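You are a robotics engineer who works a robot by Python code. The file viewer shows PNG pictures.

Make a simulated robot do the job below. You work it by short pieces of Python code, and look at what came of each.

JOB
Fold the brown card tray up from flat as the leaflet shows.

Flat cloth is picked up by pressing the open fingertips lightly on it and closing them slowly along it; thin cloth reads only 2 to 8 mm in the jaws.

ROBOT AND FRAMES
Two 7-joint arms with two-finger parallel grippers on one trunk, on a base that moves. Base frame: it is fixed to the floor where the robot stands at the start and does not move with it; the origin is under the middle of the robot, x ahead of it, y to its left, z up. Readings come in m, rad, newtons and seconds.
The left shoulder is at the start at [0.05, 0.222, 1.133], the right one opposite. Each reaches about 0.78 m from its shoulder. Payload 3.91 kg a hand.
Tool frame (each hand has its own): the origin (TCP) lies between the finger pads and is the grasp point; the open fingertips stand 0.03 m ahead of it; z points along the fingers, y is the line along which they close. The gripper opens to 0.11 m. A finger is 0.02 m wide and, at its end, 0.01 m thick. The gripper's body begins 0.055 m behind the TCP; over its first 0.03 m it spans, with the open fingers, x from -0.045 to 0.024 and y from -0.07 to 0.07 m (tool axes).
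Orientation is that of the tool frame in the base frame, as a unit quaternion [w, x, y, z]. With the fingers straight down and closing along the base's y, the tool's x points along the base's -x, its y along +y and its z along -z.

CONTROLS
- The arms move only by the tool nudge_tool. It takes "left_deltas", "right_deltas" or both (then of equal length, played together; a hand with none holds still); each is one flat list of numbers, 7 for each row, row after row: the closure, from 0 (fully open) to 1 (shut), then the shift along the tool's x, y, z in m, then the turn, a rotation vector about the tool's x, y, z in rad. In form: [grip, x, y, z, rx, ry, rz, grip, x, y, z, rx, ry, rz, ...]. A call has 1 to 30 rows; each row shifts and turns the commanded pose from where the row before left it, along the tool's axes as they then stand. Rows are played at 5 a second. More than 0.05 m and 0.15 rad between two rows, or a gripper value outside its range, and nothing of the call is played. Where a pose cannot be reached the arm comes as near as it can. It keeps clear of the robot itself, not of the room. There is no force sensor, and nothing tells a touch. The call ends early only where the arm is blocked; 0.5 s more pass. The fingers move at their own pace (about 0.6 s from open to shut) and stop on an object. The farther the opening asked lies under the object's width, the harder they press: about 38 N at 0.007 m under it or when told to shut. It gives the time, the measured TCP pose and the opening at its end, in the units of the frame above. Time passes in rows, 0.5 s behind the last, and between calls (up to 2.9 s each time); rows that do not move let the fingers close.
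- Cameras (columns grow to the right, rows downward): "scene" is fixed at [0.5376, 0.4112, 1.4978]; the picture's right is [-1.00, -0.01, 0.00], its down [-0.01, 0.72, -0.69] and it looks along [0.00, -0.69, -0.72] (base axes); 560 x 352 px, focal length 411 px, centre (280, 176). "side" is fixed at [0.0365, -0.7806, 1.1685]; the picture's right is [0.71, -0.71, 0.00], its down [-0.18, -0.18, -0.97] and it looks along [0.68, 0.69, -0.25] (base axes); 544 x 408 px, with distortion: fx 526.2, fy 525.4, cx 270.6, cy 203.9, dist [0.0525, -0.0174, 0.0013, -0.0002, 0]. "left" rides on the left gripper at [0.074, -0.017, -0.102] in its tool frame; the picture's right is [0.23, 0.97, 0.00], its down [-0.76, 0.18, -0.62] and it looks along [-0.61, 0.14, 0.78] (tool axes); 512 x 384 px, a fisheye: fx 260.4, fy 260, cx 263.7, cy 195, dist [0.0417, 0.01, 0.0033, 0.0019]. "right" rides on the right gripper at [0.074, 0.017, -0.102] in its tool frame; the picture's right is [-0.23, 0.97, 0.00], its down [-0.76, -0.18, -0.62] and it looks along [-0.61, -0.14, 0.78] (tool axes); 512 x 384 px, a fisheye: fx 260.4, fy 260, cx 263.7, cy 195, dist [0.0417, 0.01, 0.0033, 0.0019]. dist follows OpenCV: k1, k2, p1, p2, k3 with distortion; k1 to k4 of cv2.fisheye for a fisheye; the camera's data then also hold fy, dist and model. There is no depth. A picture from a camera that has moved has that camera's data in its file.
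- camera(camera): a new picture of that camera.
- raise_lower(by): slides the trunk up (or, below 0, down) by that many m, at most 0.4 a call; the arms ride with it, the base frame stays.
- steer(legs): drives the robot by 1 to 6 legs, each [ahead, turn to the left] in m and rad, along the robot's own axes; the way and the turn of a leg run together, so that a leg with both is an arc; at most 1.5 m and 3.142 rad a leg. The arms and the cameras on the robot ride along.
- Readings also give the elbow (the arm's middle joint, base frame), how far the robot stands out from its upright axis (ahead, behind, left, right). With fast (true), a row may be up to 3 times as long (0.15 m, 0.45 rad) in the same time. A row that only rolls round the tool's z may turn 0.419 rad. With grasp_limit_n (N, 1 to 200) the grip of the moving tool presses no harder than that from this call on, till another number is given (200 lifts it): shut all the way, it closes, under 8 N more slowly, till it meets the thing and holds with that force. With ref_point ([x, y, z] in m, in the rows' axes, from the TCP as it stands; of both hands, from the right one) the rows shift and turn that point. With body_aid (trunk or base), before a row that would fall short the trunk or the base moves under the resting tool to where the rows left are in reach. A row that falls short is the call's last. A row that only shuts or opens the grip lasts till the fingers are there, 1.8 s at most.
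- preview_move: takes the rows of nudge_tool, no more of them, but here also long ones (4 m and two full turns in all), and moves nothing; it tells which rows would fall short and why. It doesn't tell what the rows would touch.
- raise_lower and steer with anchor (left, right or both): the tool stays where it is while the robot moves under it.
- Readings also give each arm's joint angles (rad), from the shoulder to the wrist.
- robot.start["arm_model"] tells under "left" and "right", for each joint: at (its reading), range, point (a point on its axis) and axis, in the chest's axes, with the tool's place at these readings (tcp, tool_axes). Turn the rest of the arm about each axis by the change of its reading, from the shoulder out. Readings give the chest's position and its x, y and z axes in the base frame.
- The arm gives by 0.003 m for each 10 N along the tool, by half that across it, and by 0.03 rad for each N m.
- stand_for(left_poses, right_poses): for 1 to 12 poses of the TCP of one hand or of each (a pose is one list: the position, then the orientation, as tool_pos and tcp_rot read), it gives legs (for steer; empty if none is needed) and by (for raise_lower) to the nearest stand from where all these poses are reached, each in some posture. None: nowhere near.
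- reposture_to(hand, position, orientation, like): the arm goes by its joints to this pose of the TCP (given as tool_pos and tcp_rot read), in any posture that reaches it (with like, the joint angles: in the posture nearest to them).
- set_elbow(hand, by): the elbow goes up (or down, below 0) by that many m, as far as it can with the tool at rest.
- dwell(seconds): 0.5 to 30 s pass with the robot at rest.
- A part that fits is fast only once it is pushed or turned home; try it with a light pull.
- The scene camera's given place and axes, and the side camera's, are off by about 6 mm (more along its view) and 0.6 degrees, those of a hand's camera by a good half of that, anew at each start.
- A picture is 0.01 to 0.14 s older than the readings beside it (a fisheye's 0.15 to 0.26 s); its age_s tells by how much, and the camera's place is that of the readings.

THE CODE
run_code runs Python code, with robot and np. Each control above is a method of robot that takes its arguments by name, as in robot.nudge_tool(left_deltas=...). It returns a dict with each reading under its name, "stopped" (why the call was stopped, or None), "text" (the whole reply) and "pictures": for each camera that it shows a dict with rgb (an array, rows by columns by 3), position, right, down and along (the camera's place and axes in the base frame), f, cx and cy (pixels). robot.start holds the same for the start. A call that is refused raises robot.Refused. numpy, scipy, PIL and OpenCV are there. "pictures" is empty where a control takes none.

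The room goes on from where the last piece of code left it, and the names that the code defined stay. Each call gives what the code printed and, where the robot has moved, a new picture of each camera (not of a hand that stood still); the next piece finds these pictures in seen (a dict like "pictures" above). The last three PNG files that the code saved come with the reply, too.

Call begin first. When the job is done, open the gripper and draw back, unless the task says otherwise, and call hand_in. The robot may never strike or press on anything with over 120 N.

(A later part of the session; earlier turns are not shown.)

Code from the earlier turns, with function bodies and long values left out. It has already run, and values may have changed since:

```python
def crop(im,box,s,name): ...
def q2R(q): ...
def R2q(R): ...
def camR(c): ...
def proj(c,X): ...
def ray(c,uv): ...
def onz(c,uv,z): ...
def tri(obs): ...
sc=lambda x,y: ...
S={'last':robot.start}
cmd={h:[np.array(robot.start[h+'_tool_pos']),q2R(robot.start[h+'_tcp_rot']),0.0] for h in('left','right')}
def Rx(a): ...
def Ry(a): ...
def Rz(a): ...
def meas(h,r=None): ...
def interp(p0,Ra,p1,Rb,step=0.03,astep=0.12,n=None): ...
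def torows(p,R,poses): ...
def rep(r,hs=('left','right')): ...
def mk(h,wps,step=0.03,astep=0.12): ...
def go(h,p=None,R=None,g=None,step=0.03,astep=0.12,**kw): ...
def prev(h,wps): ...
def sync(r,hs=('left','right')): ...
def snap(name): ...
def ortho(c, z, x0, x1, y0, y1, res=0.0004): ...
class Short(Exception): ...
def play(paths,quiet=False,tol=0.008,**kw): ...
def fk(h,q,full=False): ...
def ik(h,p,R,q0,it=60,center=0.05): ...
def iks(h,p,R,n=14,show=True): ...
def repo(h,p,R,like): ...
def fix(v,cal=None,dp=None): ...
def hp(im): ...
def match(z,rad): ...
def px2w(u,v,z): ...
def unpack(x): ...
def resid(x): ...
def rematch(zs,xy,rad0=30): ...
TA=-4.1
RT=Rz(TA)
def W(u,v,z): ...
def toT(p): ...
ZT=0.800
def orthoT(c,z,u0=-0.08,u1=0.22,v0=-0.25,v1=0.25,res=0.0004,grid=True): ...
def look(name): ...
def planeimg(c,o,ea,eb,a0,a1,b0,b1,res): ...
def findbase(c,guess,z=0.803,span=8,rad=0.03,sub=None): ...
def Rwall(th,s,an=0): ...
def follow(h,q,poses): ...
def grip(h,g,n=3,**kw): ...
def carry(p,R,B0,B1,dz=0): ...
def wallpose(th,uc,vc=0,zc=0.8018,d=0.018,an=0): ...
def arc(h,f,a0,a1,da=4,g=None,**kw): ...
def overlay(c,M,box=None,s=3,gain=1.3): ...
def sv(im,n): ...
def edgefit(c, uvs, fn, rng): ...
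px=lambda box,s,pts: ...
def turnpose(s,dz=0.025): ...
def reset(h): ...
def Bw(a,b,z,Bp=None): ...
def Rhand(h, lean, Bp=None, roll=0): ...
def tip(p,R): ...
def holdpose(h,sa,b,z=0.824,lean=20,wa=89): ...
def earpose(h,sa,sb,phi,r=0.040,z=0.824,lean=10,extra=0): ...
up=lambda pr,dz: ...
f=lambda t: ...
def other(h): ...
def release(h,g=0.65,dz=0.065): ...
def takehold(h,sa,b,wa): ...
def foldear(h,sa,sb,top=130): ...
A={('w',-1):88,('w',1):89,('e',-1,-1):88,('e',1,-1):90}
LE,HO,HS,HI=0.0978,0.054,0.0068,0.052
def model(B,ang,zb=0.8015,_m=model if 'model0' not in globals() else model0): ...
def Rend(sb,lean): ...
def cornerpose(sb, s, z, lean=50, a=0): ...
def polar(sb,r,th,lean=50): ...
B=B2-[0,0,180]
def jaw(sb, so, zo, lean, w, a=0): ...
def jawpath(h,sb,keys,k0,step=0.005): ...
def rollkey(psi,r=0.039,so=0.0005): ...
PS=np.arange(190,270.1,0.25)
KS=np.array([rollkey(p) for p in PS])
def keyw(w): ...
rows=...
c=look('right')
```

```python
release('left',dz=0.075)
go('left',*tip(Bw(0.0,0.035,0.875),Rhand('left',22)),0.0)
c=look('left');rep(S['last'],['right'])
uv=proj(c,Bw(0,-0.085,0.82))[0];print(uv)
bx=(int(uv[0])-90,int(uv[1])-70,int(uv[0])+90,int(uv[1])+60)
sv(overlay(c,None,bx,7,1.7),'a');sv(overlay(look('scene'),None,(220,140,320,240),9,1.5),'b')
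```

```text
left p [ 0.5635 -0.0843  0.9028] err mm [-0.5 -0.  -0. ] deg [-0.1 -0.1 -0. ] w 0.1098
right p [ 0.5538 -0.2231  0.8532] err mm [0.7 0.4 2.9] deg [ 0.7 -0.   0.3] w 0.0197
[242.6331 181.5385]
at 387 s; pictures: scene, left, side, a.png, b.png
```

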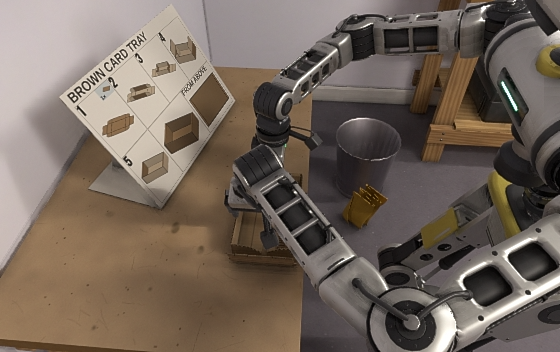

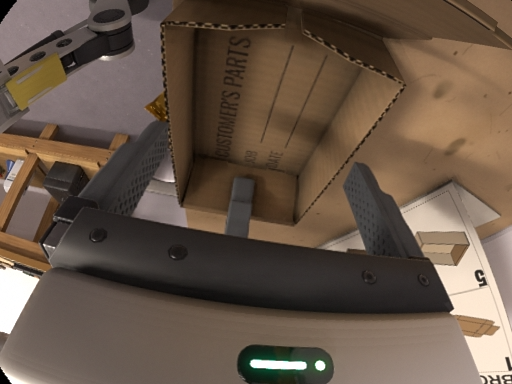

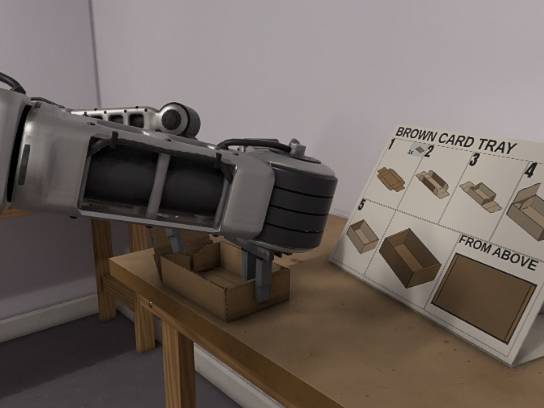

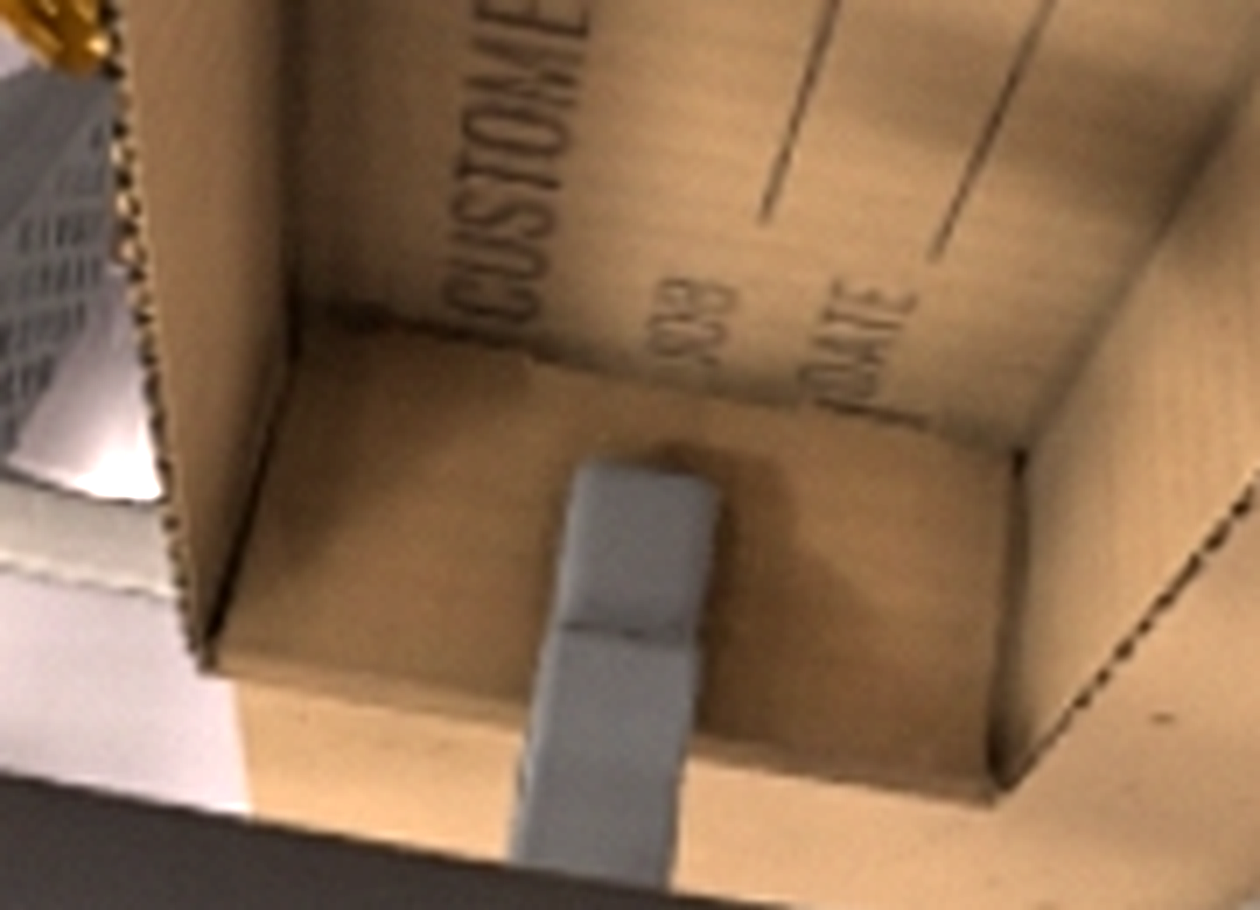

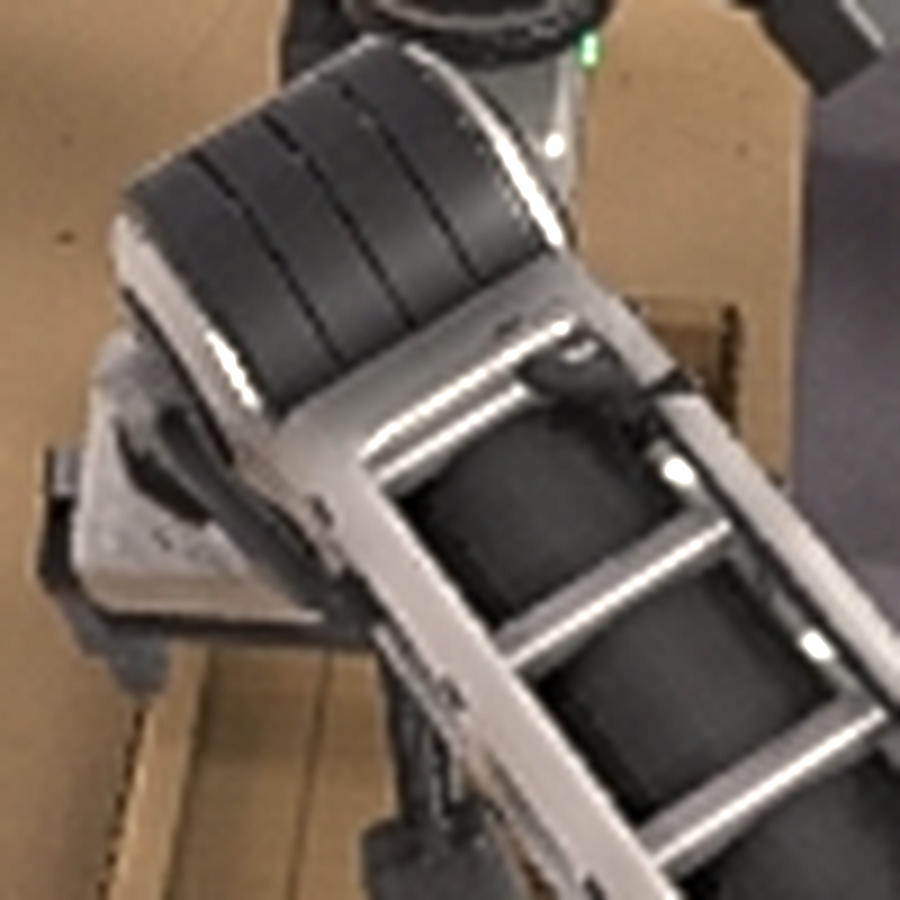

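```python
cl=c;cr=look('right')
print(findbase(cl,(B[0],B[1],180),sub=(-0.04,0.04,-0.06,0.06)),findbase(cr,(B[0],B[1],180),sub=(-0.02,0.04,-0.06,0.04)))
def toB(p,Bp=None):
    Bp=B if Bp is None else Bp
    return Rz(TA+Bp[2]).T@(np.array(p)-W(Bp[0],Bp[1],ZT))
for n,q in dict(tabF=(870,405),tabN=(430,322),edgeMid=(660,385),cornN=(300,325),cornF=(1012,455)).items():
    print(n,toB(onz(cl,px(bx,7,[q])[0],0.804)))
for n,q in dict(topN_in=(220,655),topF_in=(990,775),topN_out=(212,675),topF_out=(990,800)).items():
    print(n,toB(onz(cl,px(bx,7,[q])[0],0.857)))
sv(np.vstack([orthoT(cl,0.804,0.0,0.15,-0.13,-0.03,0.00015).transpose(1,0,2)[::-1],orthoT(cr,0.804,0.0,0.15,-0.13,-0.03,0.00015).transpose(1,0,2)[::-1]]).copy(),'a')
sv(overlay(look('side'),None,(190,240,310,330),9,1.8),'b')
```

```text
(array([  0.0765,   0.0005, 179.8   ]), 0.93) (array([  0.0765,  -0.    , 179.6   ]), 0.94)
tabF [ 0.0327 -0.0716  0.004 ]
tabN [-0.0363 -0.072   0.004 ]
edgeMid [ 0.0003 -0.0771  0.004 ]
cornN [-0.0566 -0.0789  0.004 ]
cornF [ 0.0578 -0.0772  0.004 ]
topN_in [-0.057  -0.0893  0.057 ]
topF_in [ 0.058  -0.0848  0.057 ]
topN_out [-0.0587 -0.0968  0.057 ]
topF_out [ 0.0609 -0.0937  0.057 ]
at 387 s; pictures: scene, side, a.png, b.png
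```

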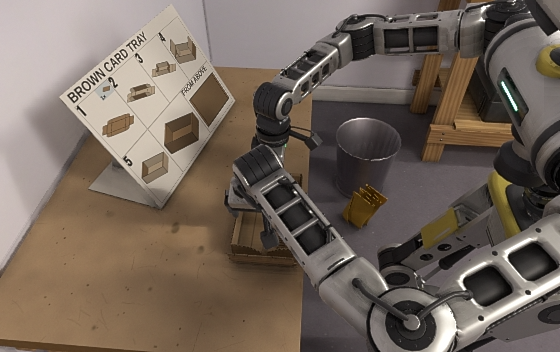

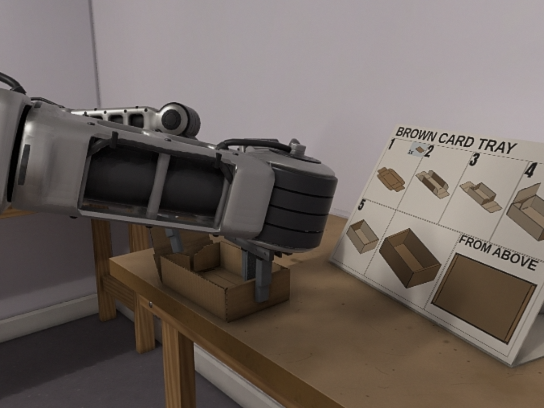

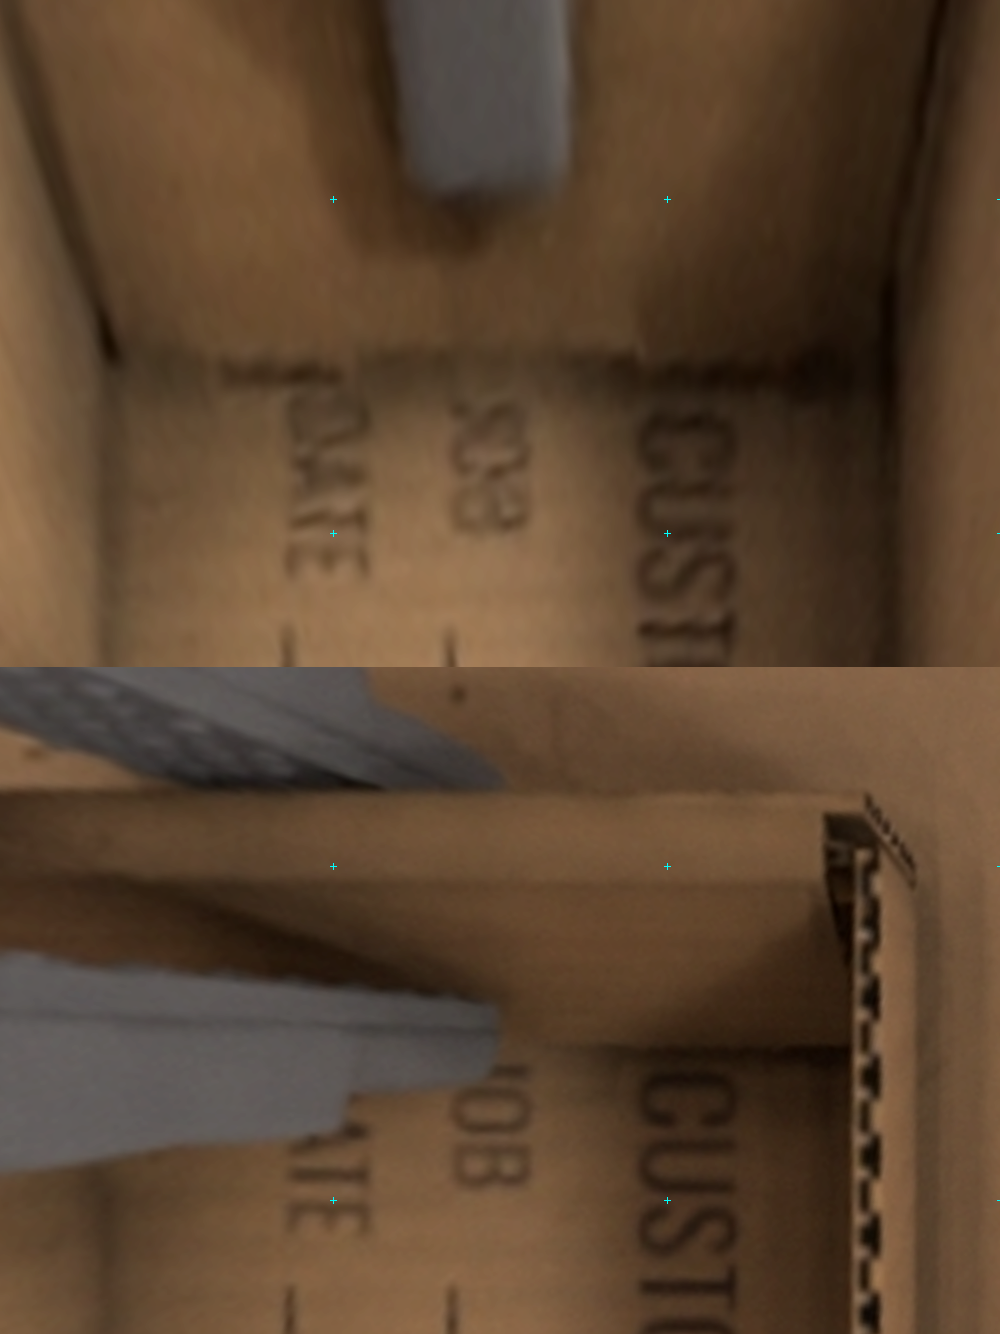

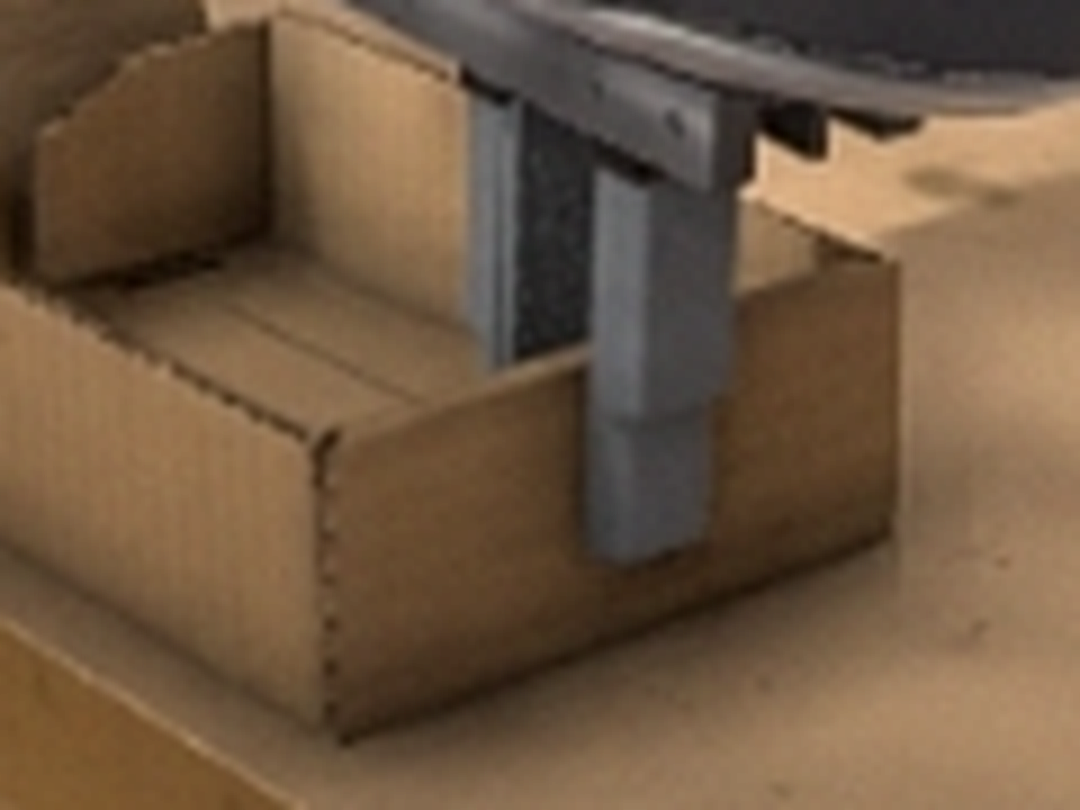

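```python
go('left',cmd['left'][0]+RT@np.array([0,0.012,0.005]),quiet=True)
def key2(si,zi,lam,stop=0.002):
    # inner pad corner at (si,zi); outer pad touches the wall (its top edge when lam<0)
    l=np.radians(lam)
    if lam>=0: w=(stop-si)/np.cos(l)
    else: w=(stop-si)*np.cos(l)-(0.055-zi)*np.sin(l)
    return (si+w*np.cos(l),zi-w*np.sin(l),lam,w)
ks=[key2(-0.0215,0.021,2),key2(-0.023,0.017,-3),key2(-0.025,0.013,-8)]
print(np.array(ks))
for k in ks: play({'right':[jaw(-1,*k)]*3})
c=look('left');sv(overlay(c,None,bx,7,1.7),'a')
```

```text
[[ 0.002   0.0202  2.      0.0235]
 [ 0.0039  0.0184 -3.      0.027 ]
 [ 0.0073  0.0175 -8.      0.0326]]
right p [ 0.5535 -0.2183  0.8517] err mm [0.1 0.9 1.1] deg [-0.1 -0.   0.1] w 0.0217
right p [ 0.554  -0.2169  0.849 ] err mm [ 0.4 -0.1  1.3] deg [0.1 0.  0.4] w 0.0269
right p [ 0.5545 -0.2143  0.8466] err mm [0.7 0.6 1.6] deg [ 0.3 -0.1  0.4] w 0.0305
at 391 s; pictures: scene, right, left, side, a.png
```

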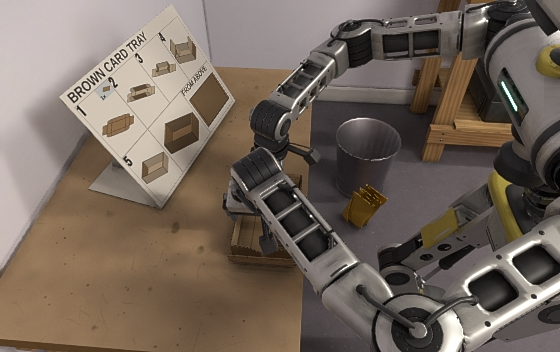

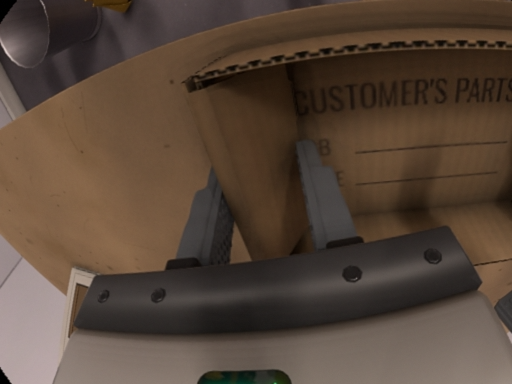

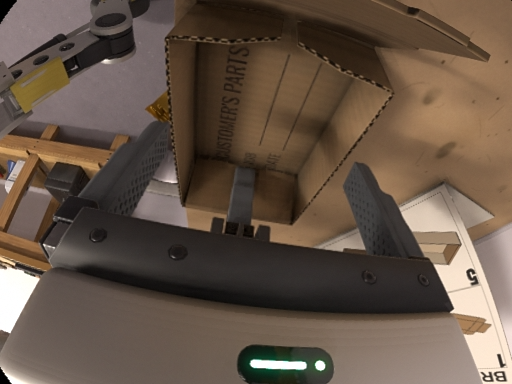

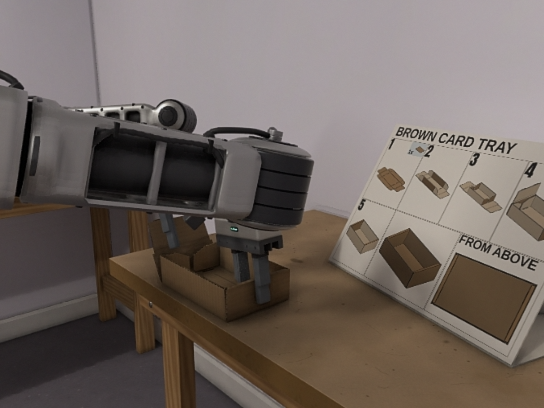

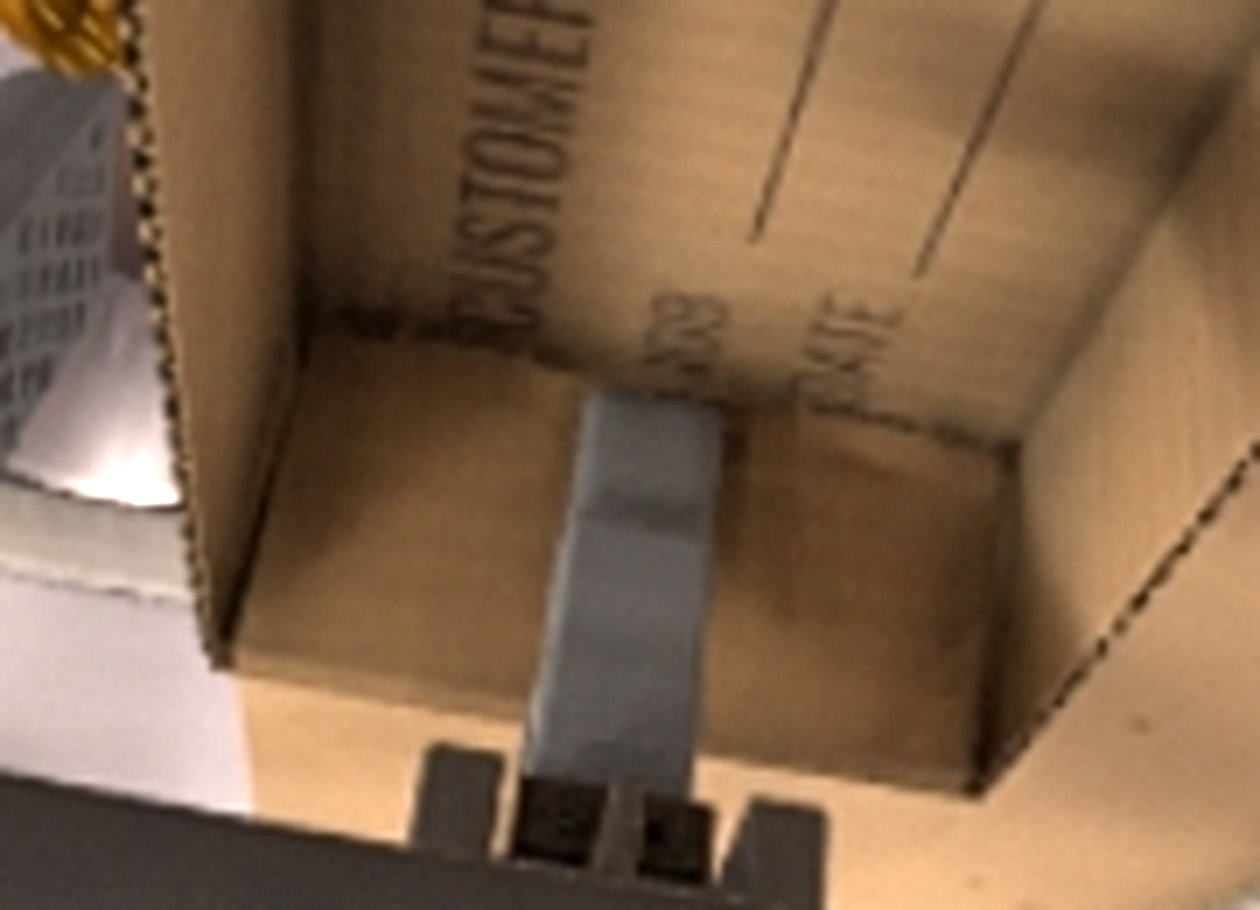

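```python
for i,w in enumerate((0.027,0.023,0.019)):
    r=play({'right':[jaw(-1,0.0073,0.0175+0.0004*(i+1),-8,w)]*3})
    if r['right_gripper_width']-w>0.0055: break
c=look('left');sv(overlay(c,None,bx,7,1.7),'a')
sv(overlay(look('right'),None,(150,20,380,220),5,1.7),'b')
```

```text
right p [ 0.5539 -0.2162  0.8475] err mm [0.4 1.5 1.8] deg [ 0.5 -0.2  0.3] w 0.027
right p [ 0.5532 -0.2189  0.8478] err mm [-0.2  0.7  1.4] deg [ 0.5 -0.2  0.3] w 0.0233
right p [ 0.5541 -0.2219  0.8469] err mm [ 0.9 -0.3 -0.2] deg [0.3 0.2 0.5] w 0.0199
at 395 s; pictures: scene, right, side, a.png, b.png
```

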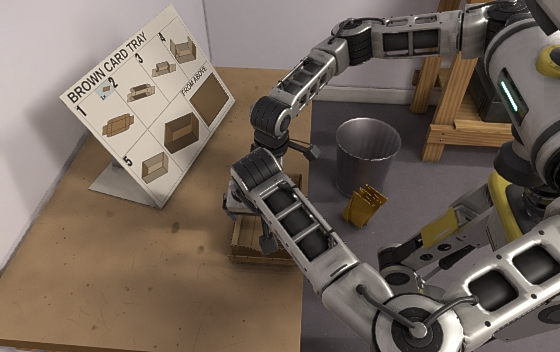

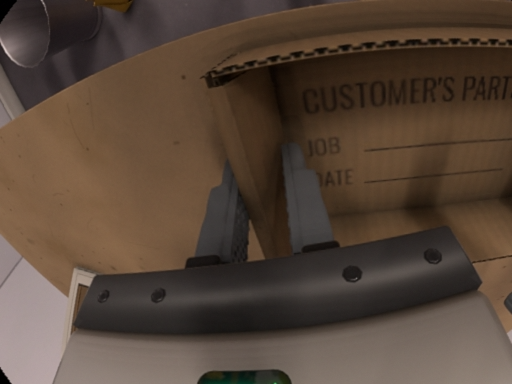

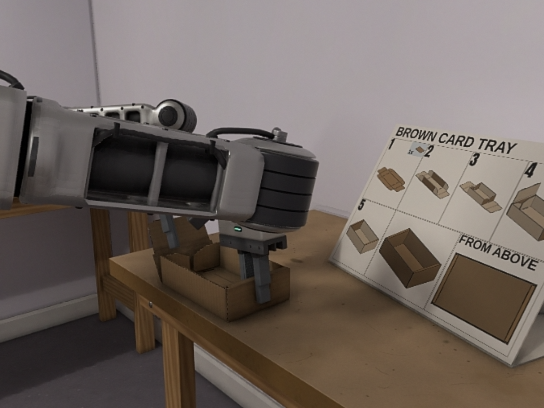

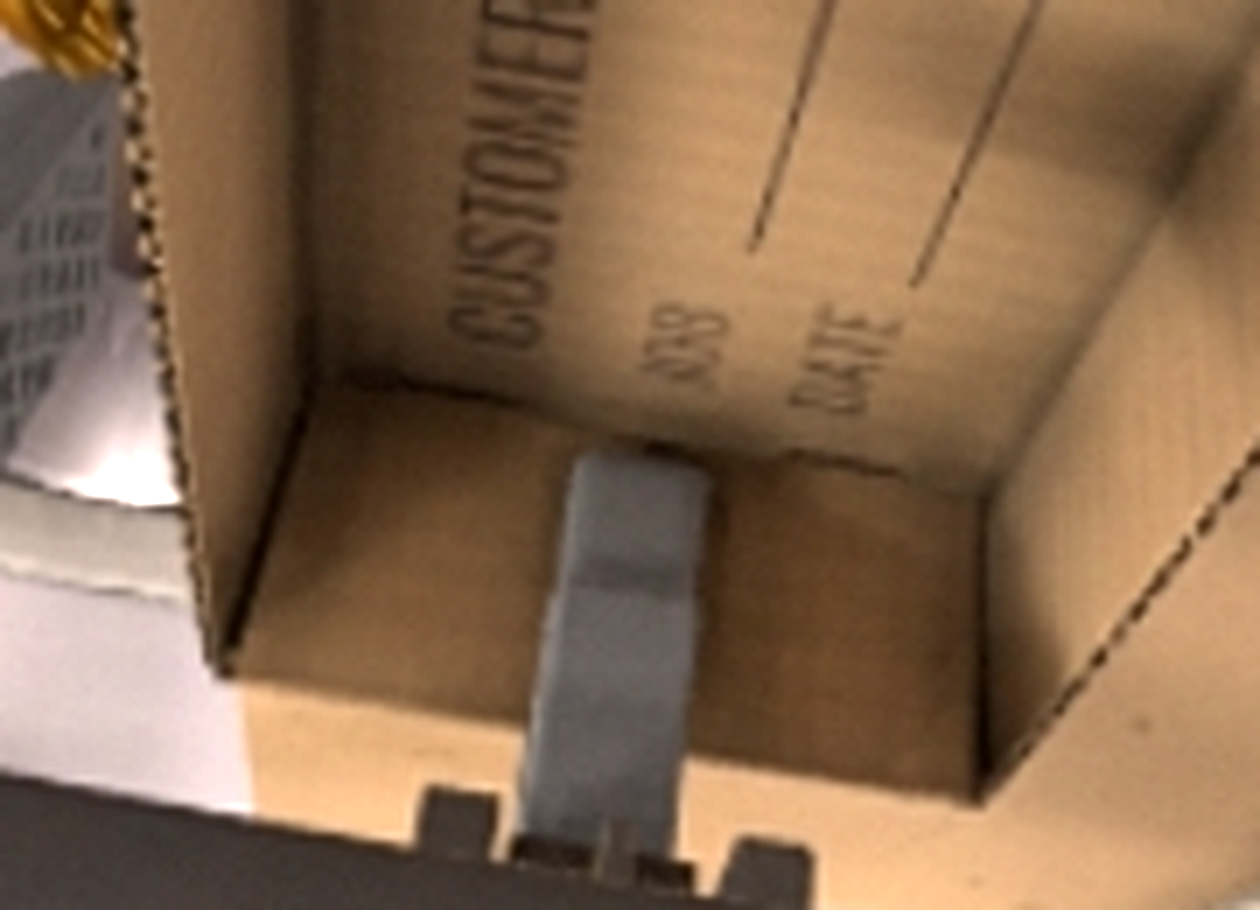

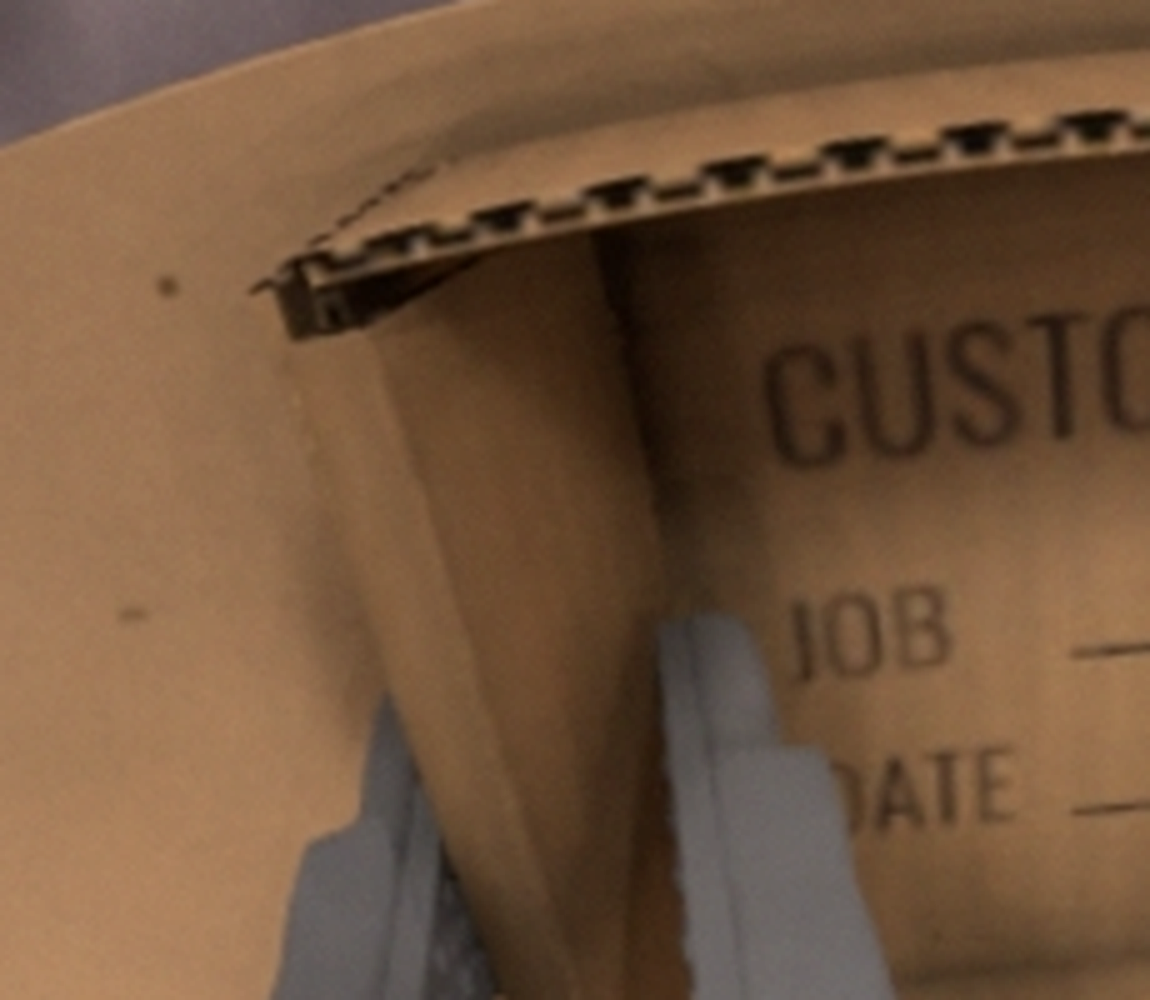

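```python
for k in [(0.0066,0.0185,-7,0.015),(0.0050,0.0175,-4.5,0.0105)]:
    r=play({'right':[jaw(-1,*k)]*3})
    if r['right_gripper_width']-k[3]>0.0055: break
c=look('left');sv(overlay(c,None,bx,7,1.7),'a')
sv(overlay(look('right'),None,(150,20,380,220),5,1.7),'b')
```

```text
right p [ 0.5543 -0.2227  0.8484] err mm [1.2 0.7 1. ] deg [-0.  -0.1 -0.1] w 0.0147
right p [ 0.5533 -0.2249  0.848 ] err mm [0.4 0.4 1. ] deg [ 0.4 -0.1  0. ] w 0.0109
at 398 s; pictures: scene, right, side, a.png, b.png
```

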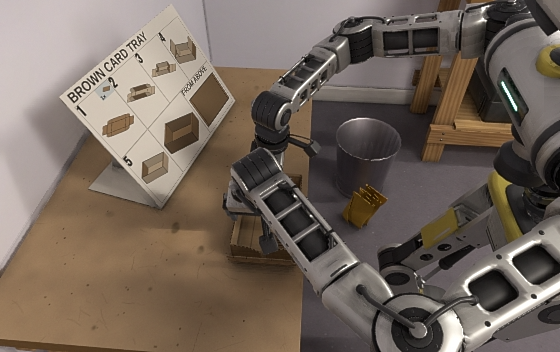

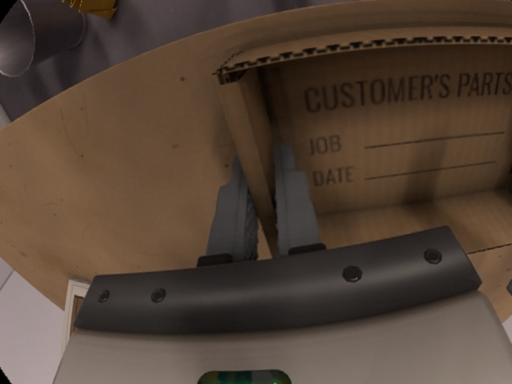

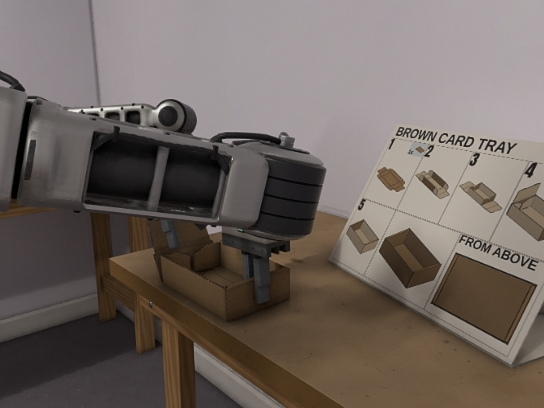

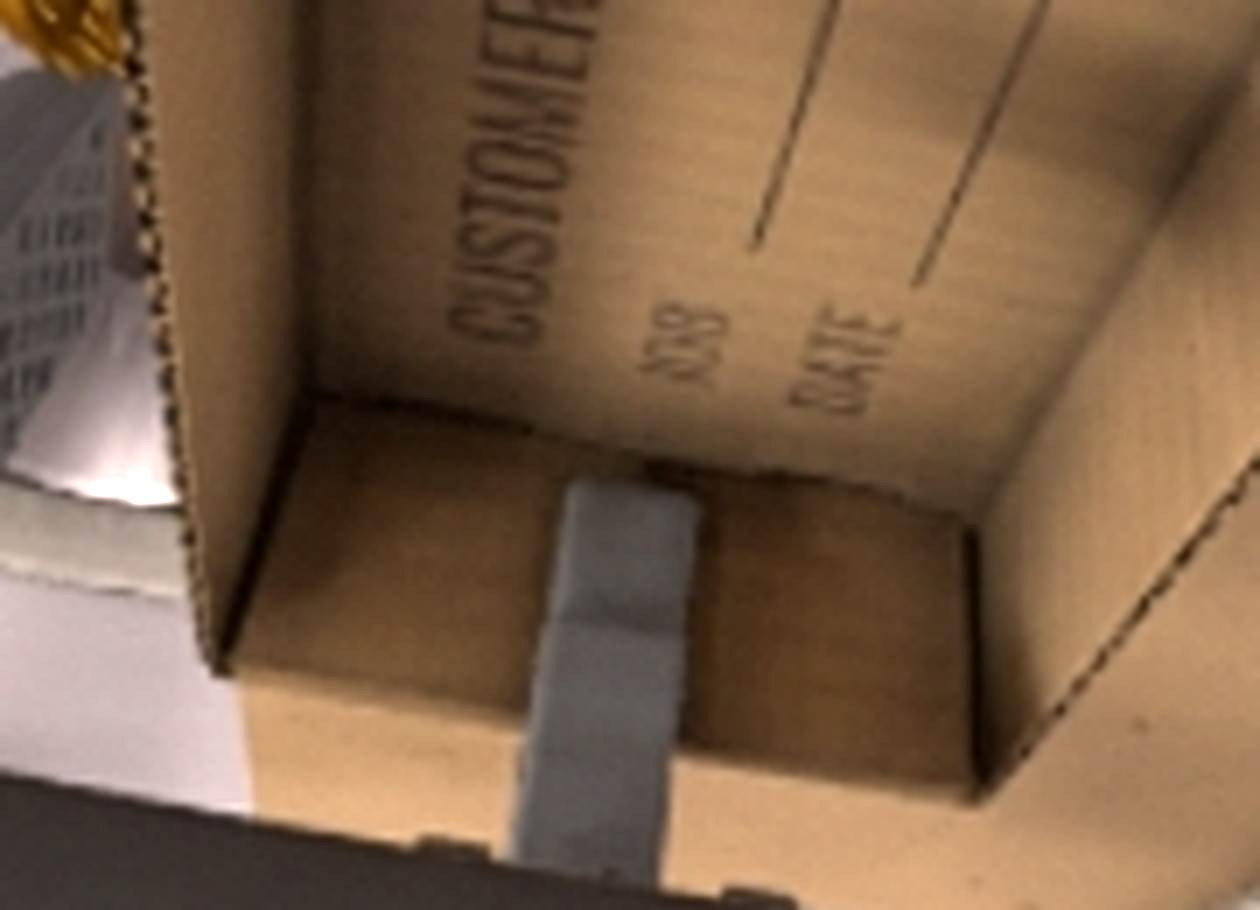

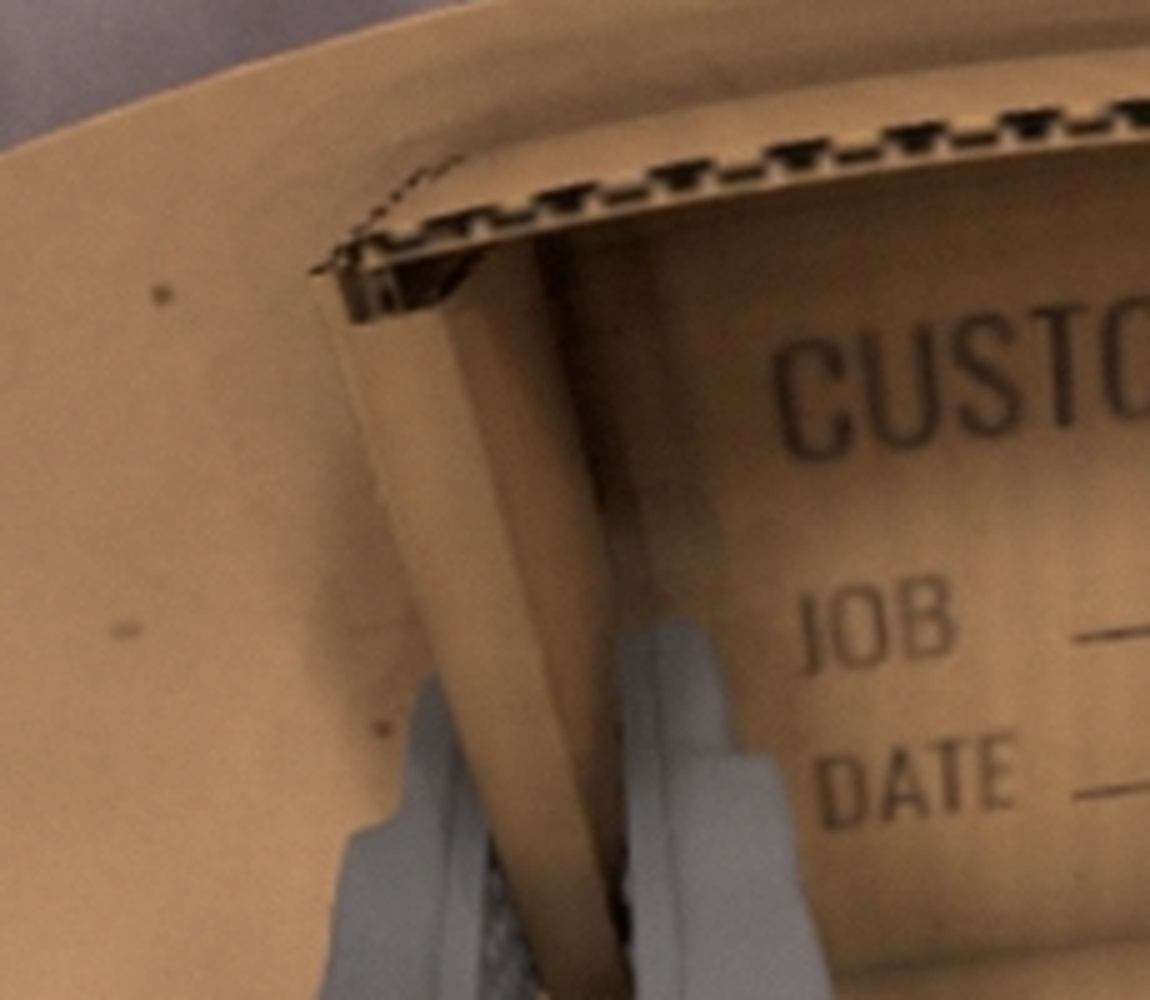

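```python
r=play({'right':[jaw(-1,0.0015,0.0160,-1,0.0065)]*4})
sv(overlay(look('left'),None,bx,6,1.7),'a')
r=play({'right':[jaw(-1,0.0040,0.0160,-1,0.016)]*4})
r=play({'right':[jaw(-1,0.0080,0.0160,-1,0.024)]*4})
c=look('left');sv(overlay(c,None,bx,6,1.7),'b')
sv(overlay(look('right'),None,(150,20,380,220),5,1.7),'c')
```

```text
right p [ 0.5537 -0.2255  0.8469] err mm [0.8 0.1 1. ] deg [0.1 0.1 0. ] w 0.009
right p [ 0.5539 -0.2233  0.8471] err mm [0.8 0.1 1.2] deg [0.1 0.1 0. ] w 0.0157
right p [ 0.554  -0.2233  0.8472] err mm [0.9 0.1 1.4] deg [0.1 0.1 0. ] w 0.024
at 403 s; pictures: scene, right, side, a.png, b.png, c.png
```

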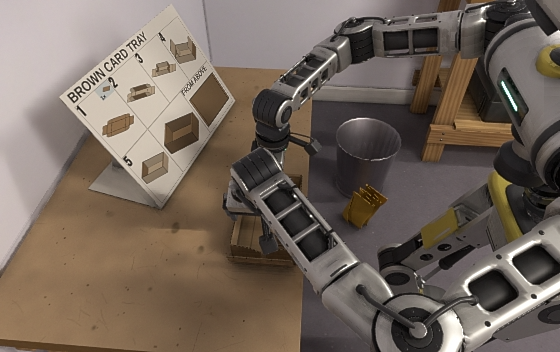

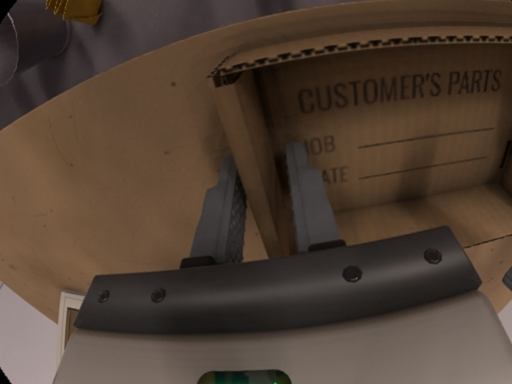

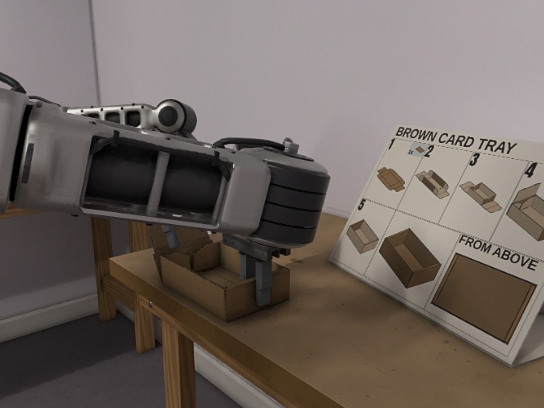

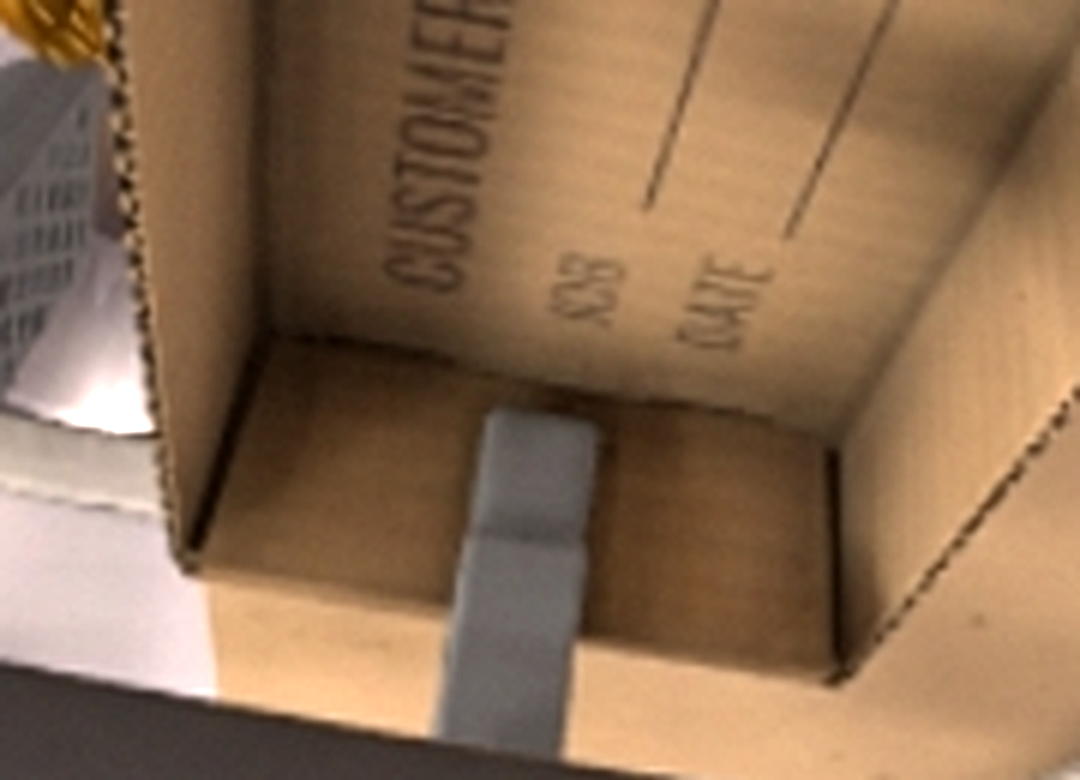

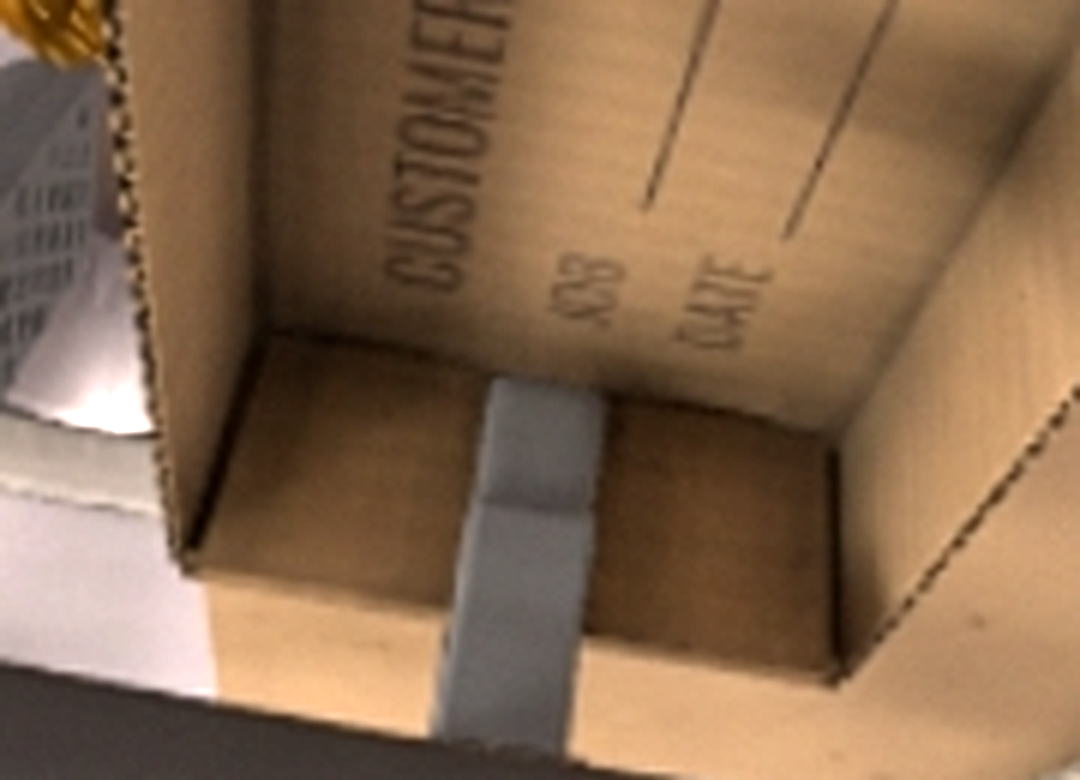

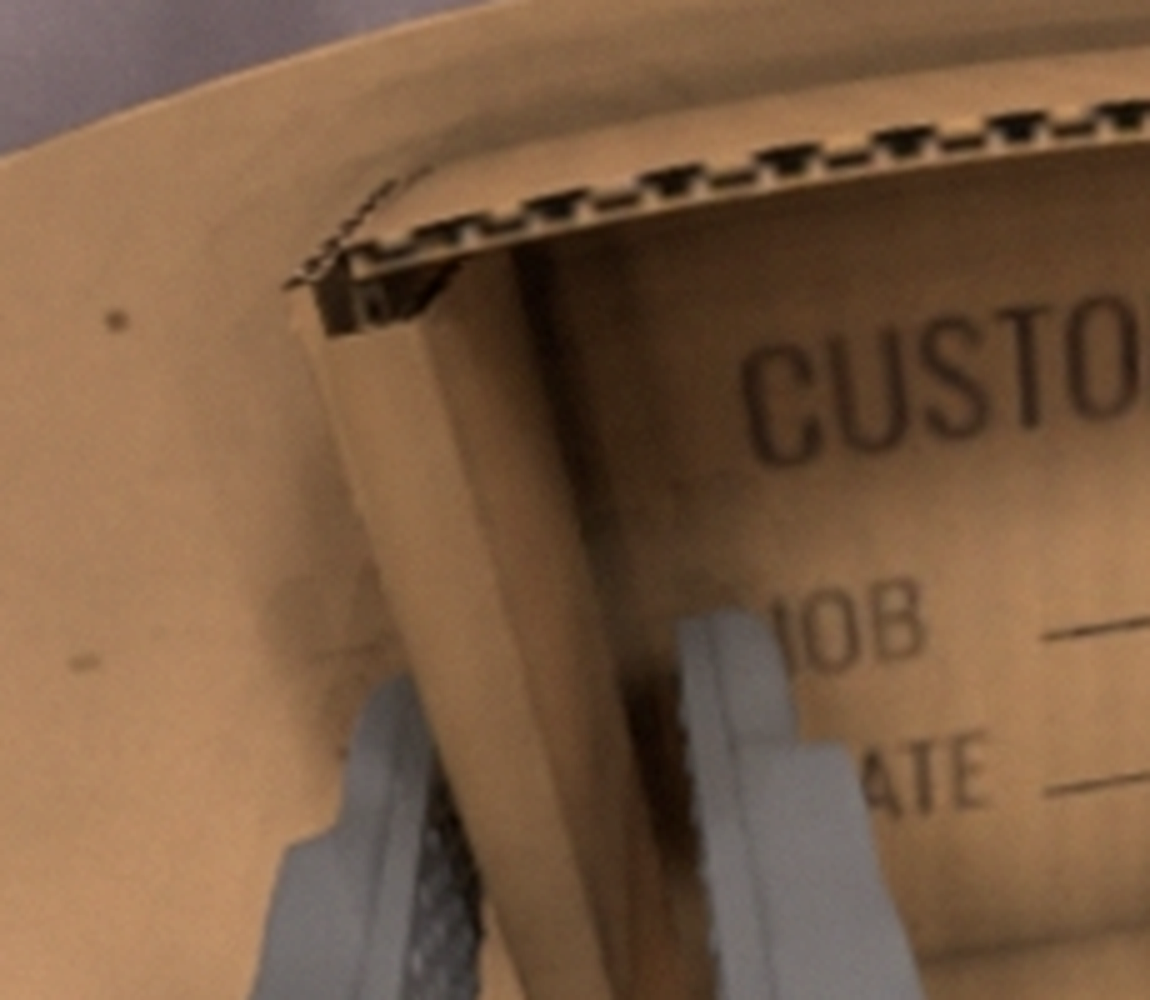

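```python
A.update({('o',-1):90,('s',-1):90,('i',-1):90})
go('right',cmd['right'][0]+[0,0,0.065],step=0.012,quiet=True)
play({'left':mk('left',[tip(Bw(0,0.10,0.95),Rhand('left',15)),tip(Bw(0,0.20,0.95),Rend(1,20))])},quiet=True)
play({'left':mk('left',[(*up(jaw(1,0.115,0.038,50,0.05)[:2],0.03),1-0.05/0.11)])},quiet=True)
go('right',*tip(Bw(0,-0.05,0.89),Rhand('right',5)),0.0,quiet=True);reset('right')
cr=look('right');B2,s_=findbase(cr,(B[0],B[1],180),sub=(-0.04,0.04,-0.06,0.03));print(B2,s_);B=B2-[0,0,180]
sv(overlay(cr,model(B,A),(100,0,420,270),4),'a')
```

```text
right p [ 0.5571 -0.1822  0.9201] err mm [0.8 0.6 0.2] deg [-0.1  0.2 -0. ] w 0.1099
[1.412, 0.286, -1.433, 1.384, 1.443, -1.559, -0.48]
[  0.077    0.0005 179.4   ] 0.95
at 414 s; pictures: scene, right, left, side, a.png
```

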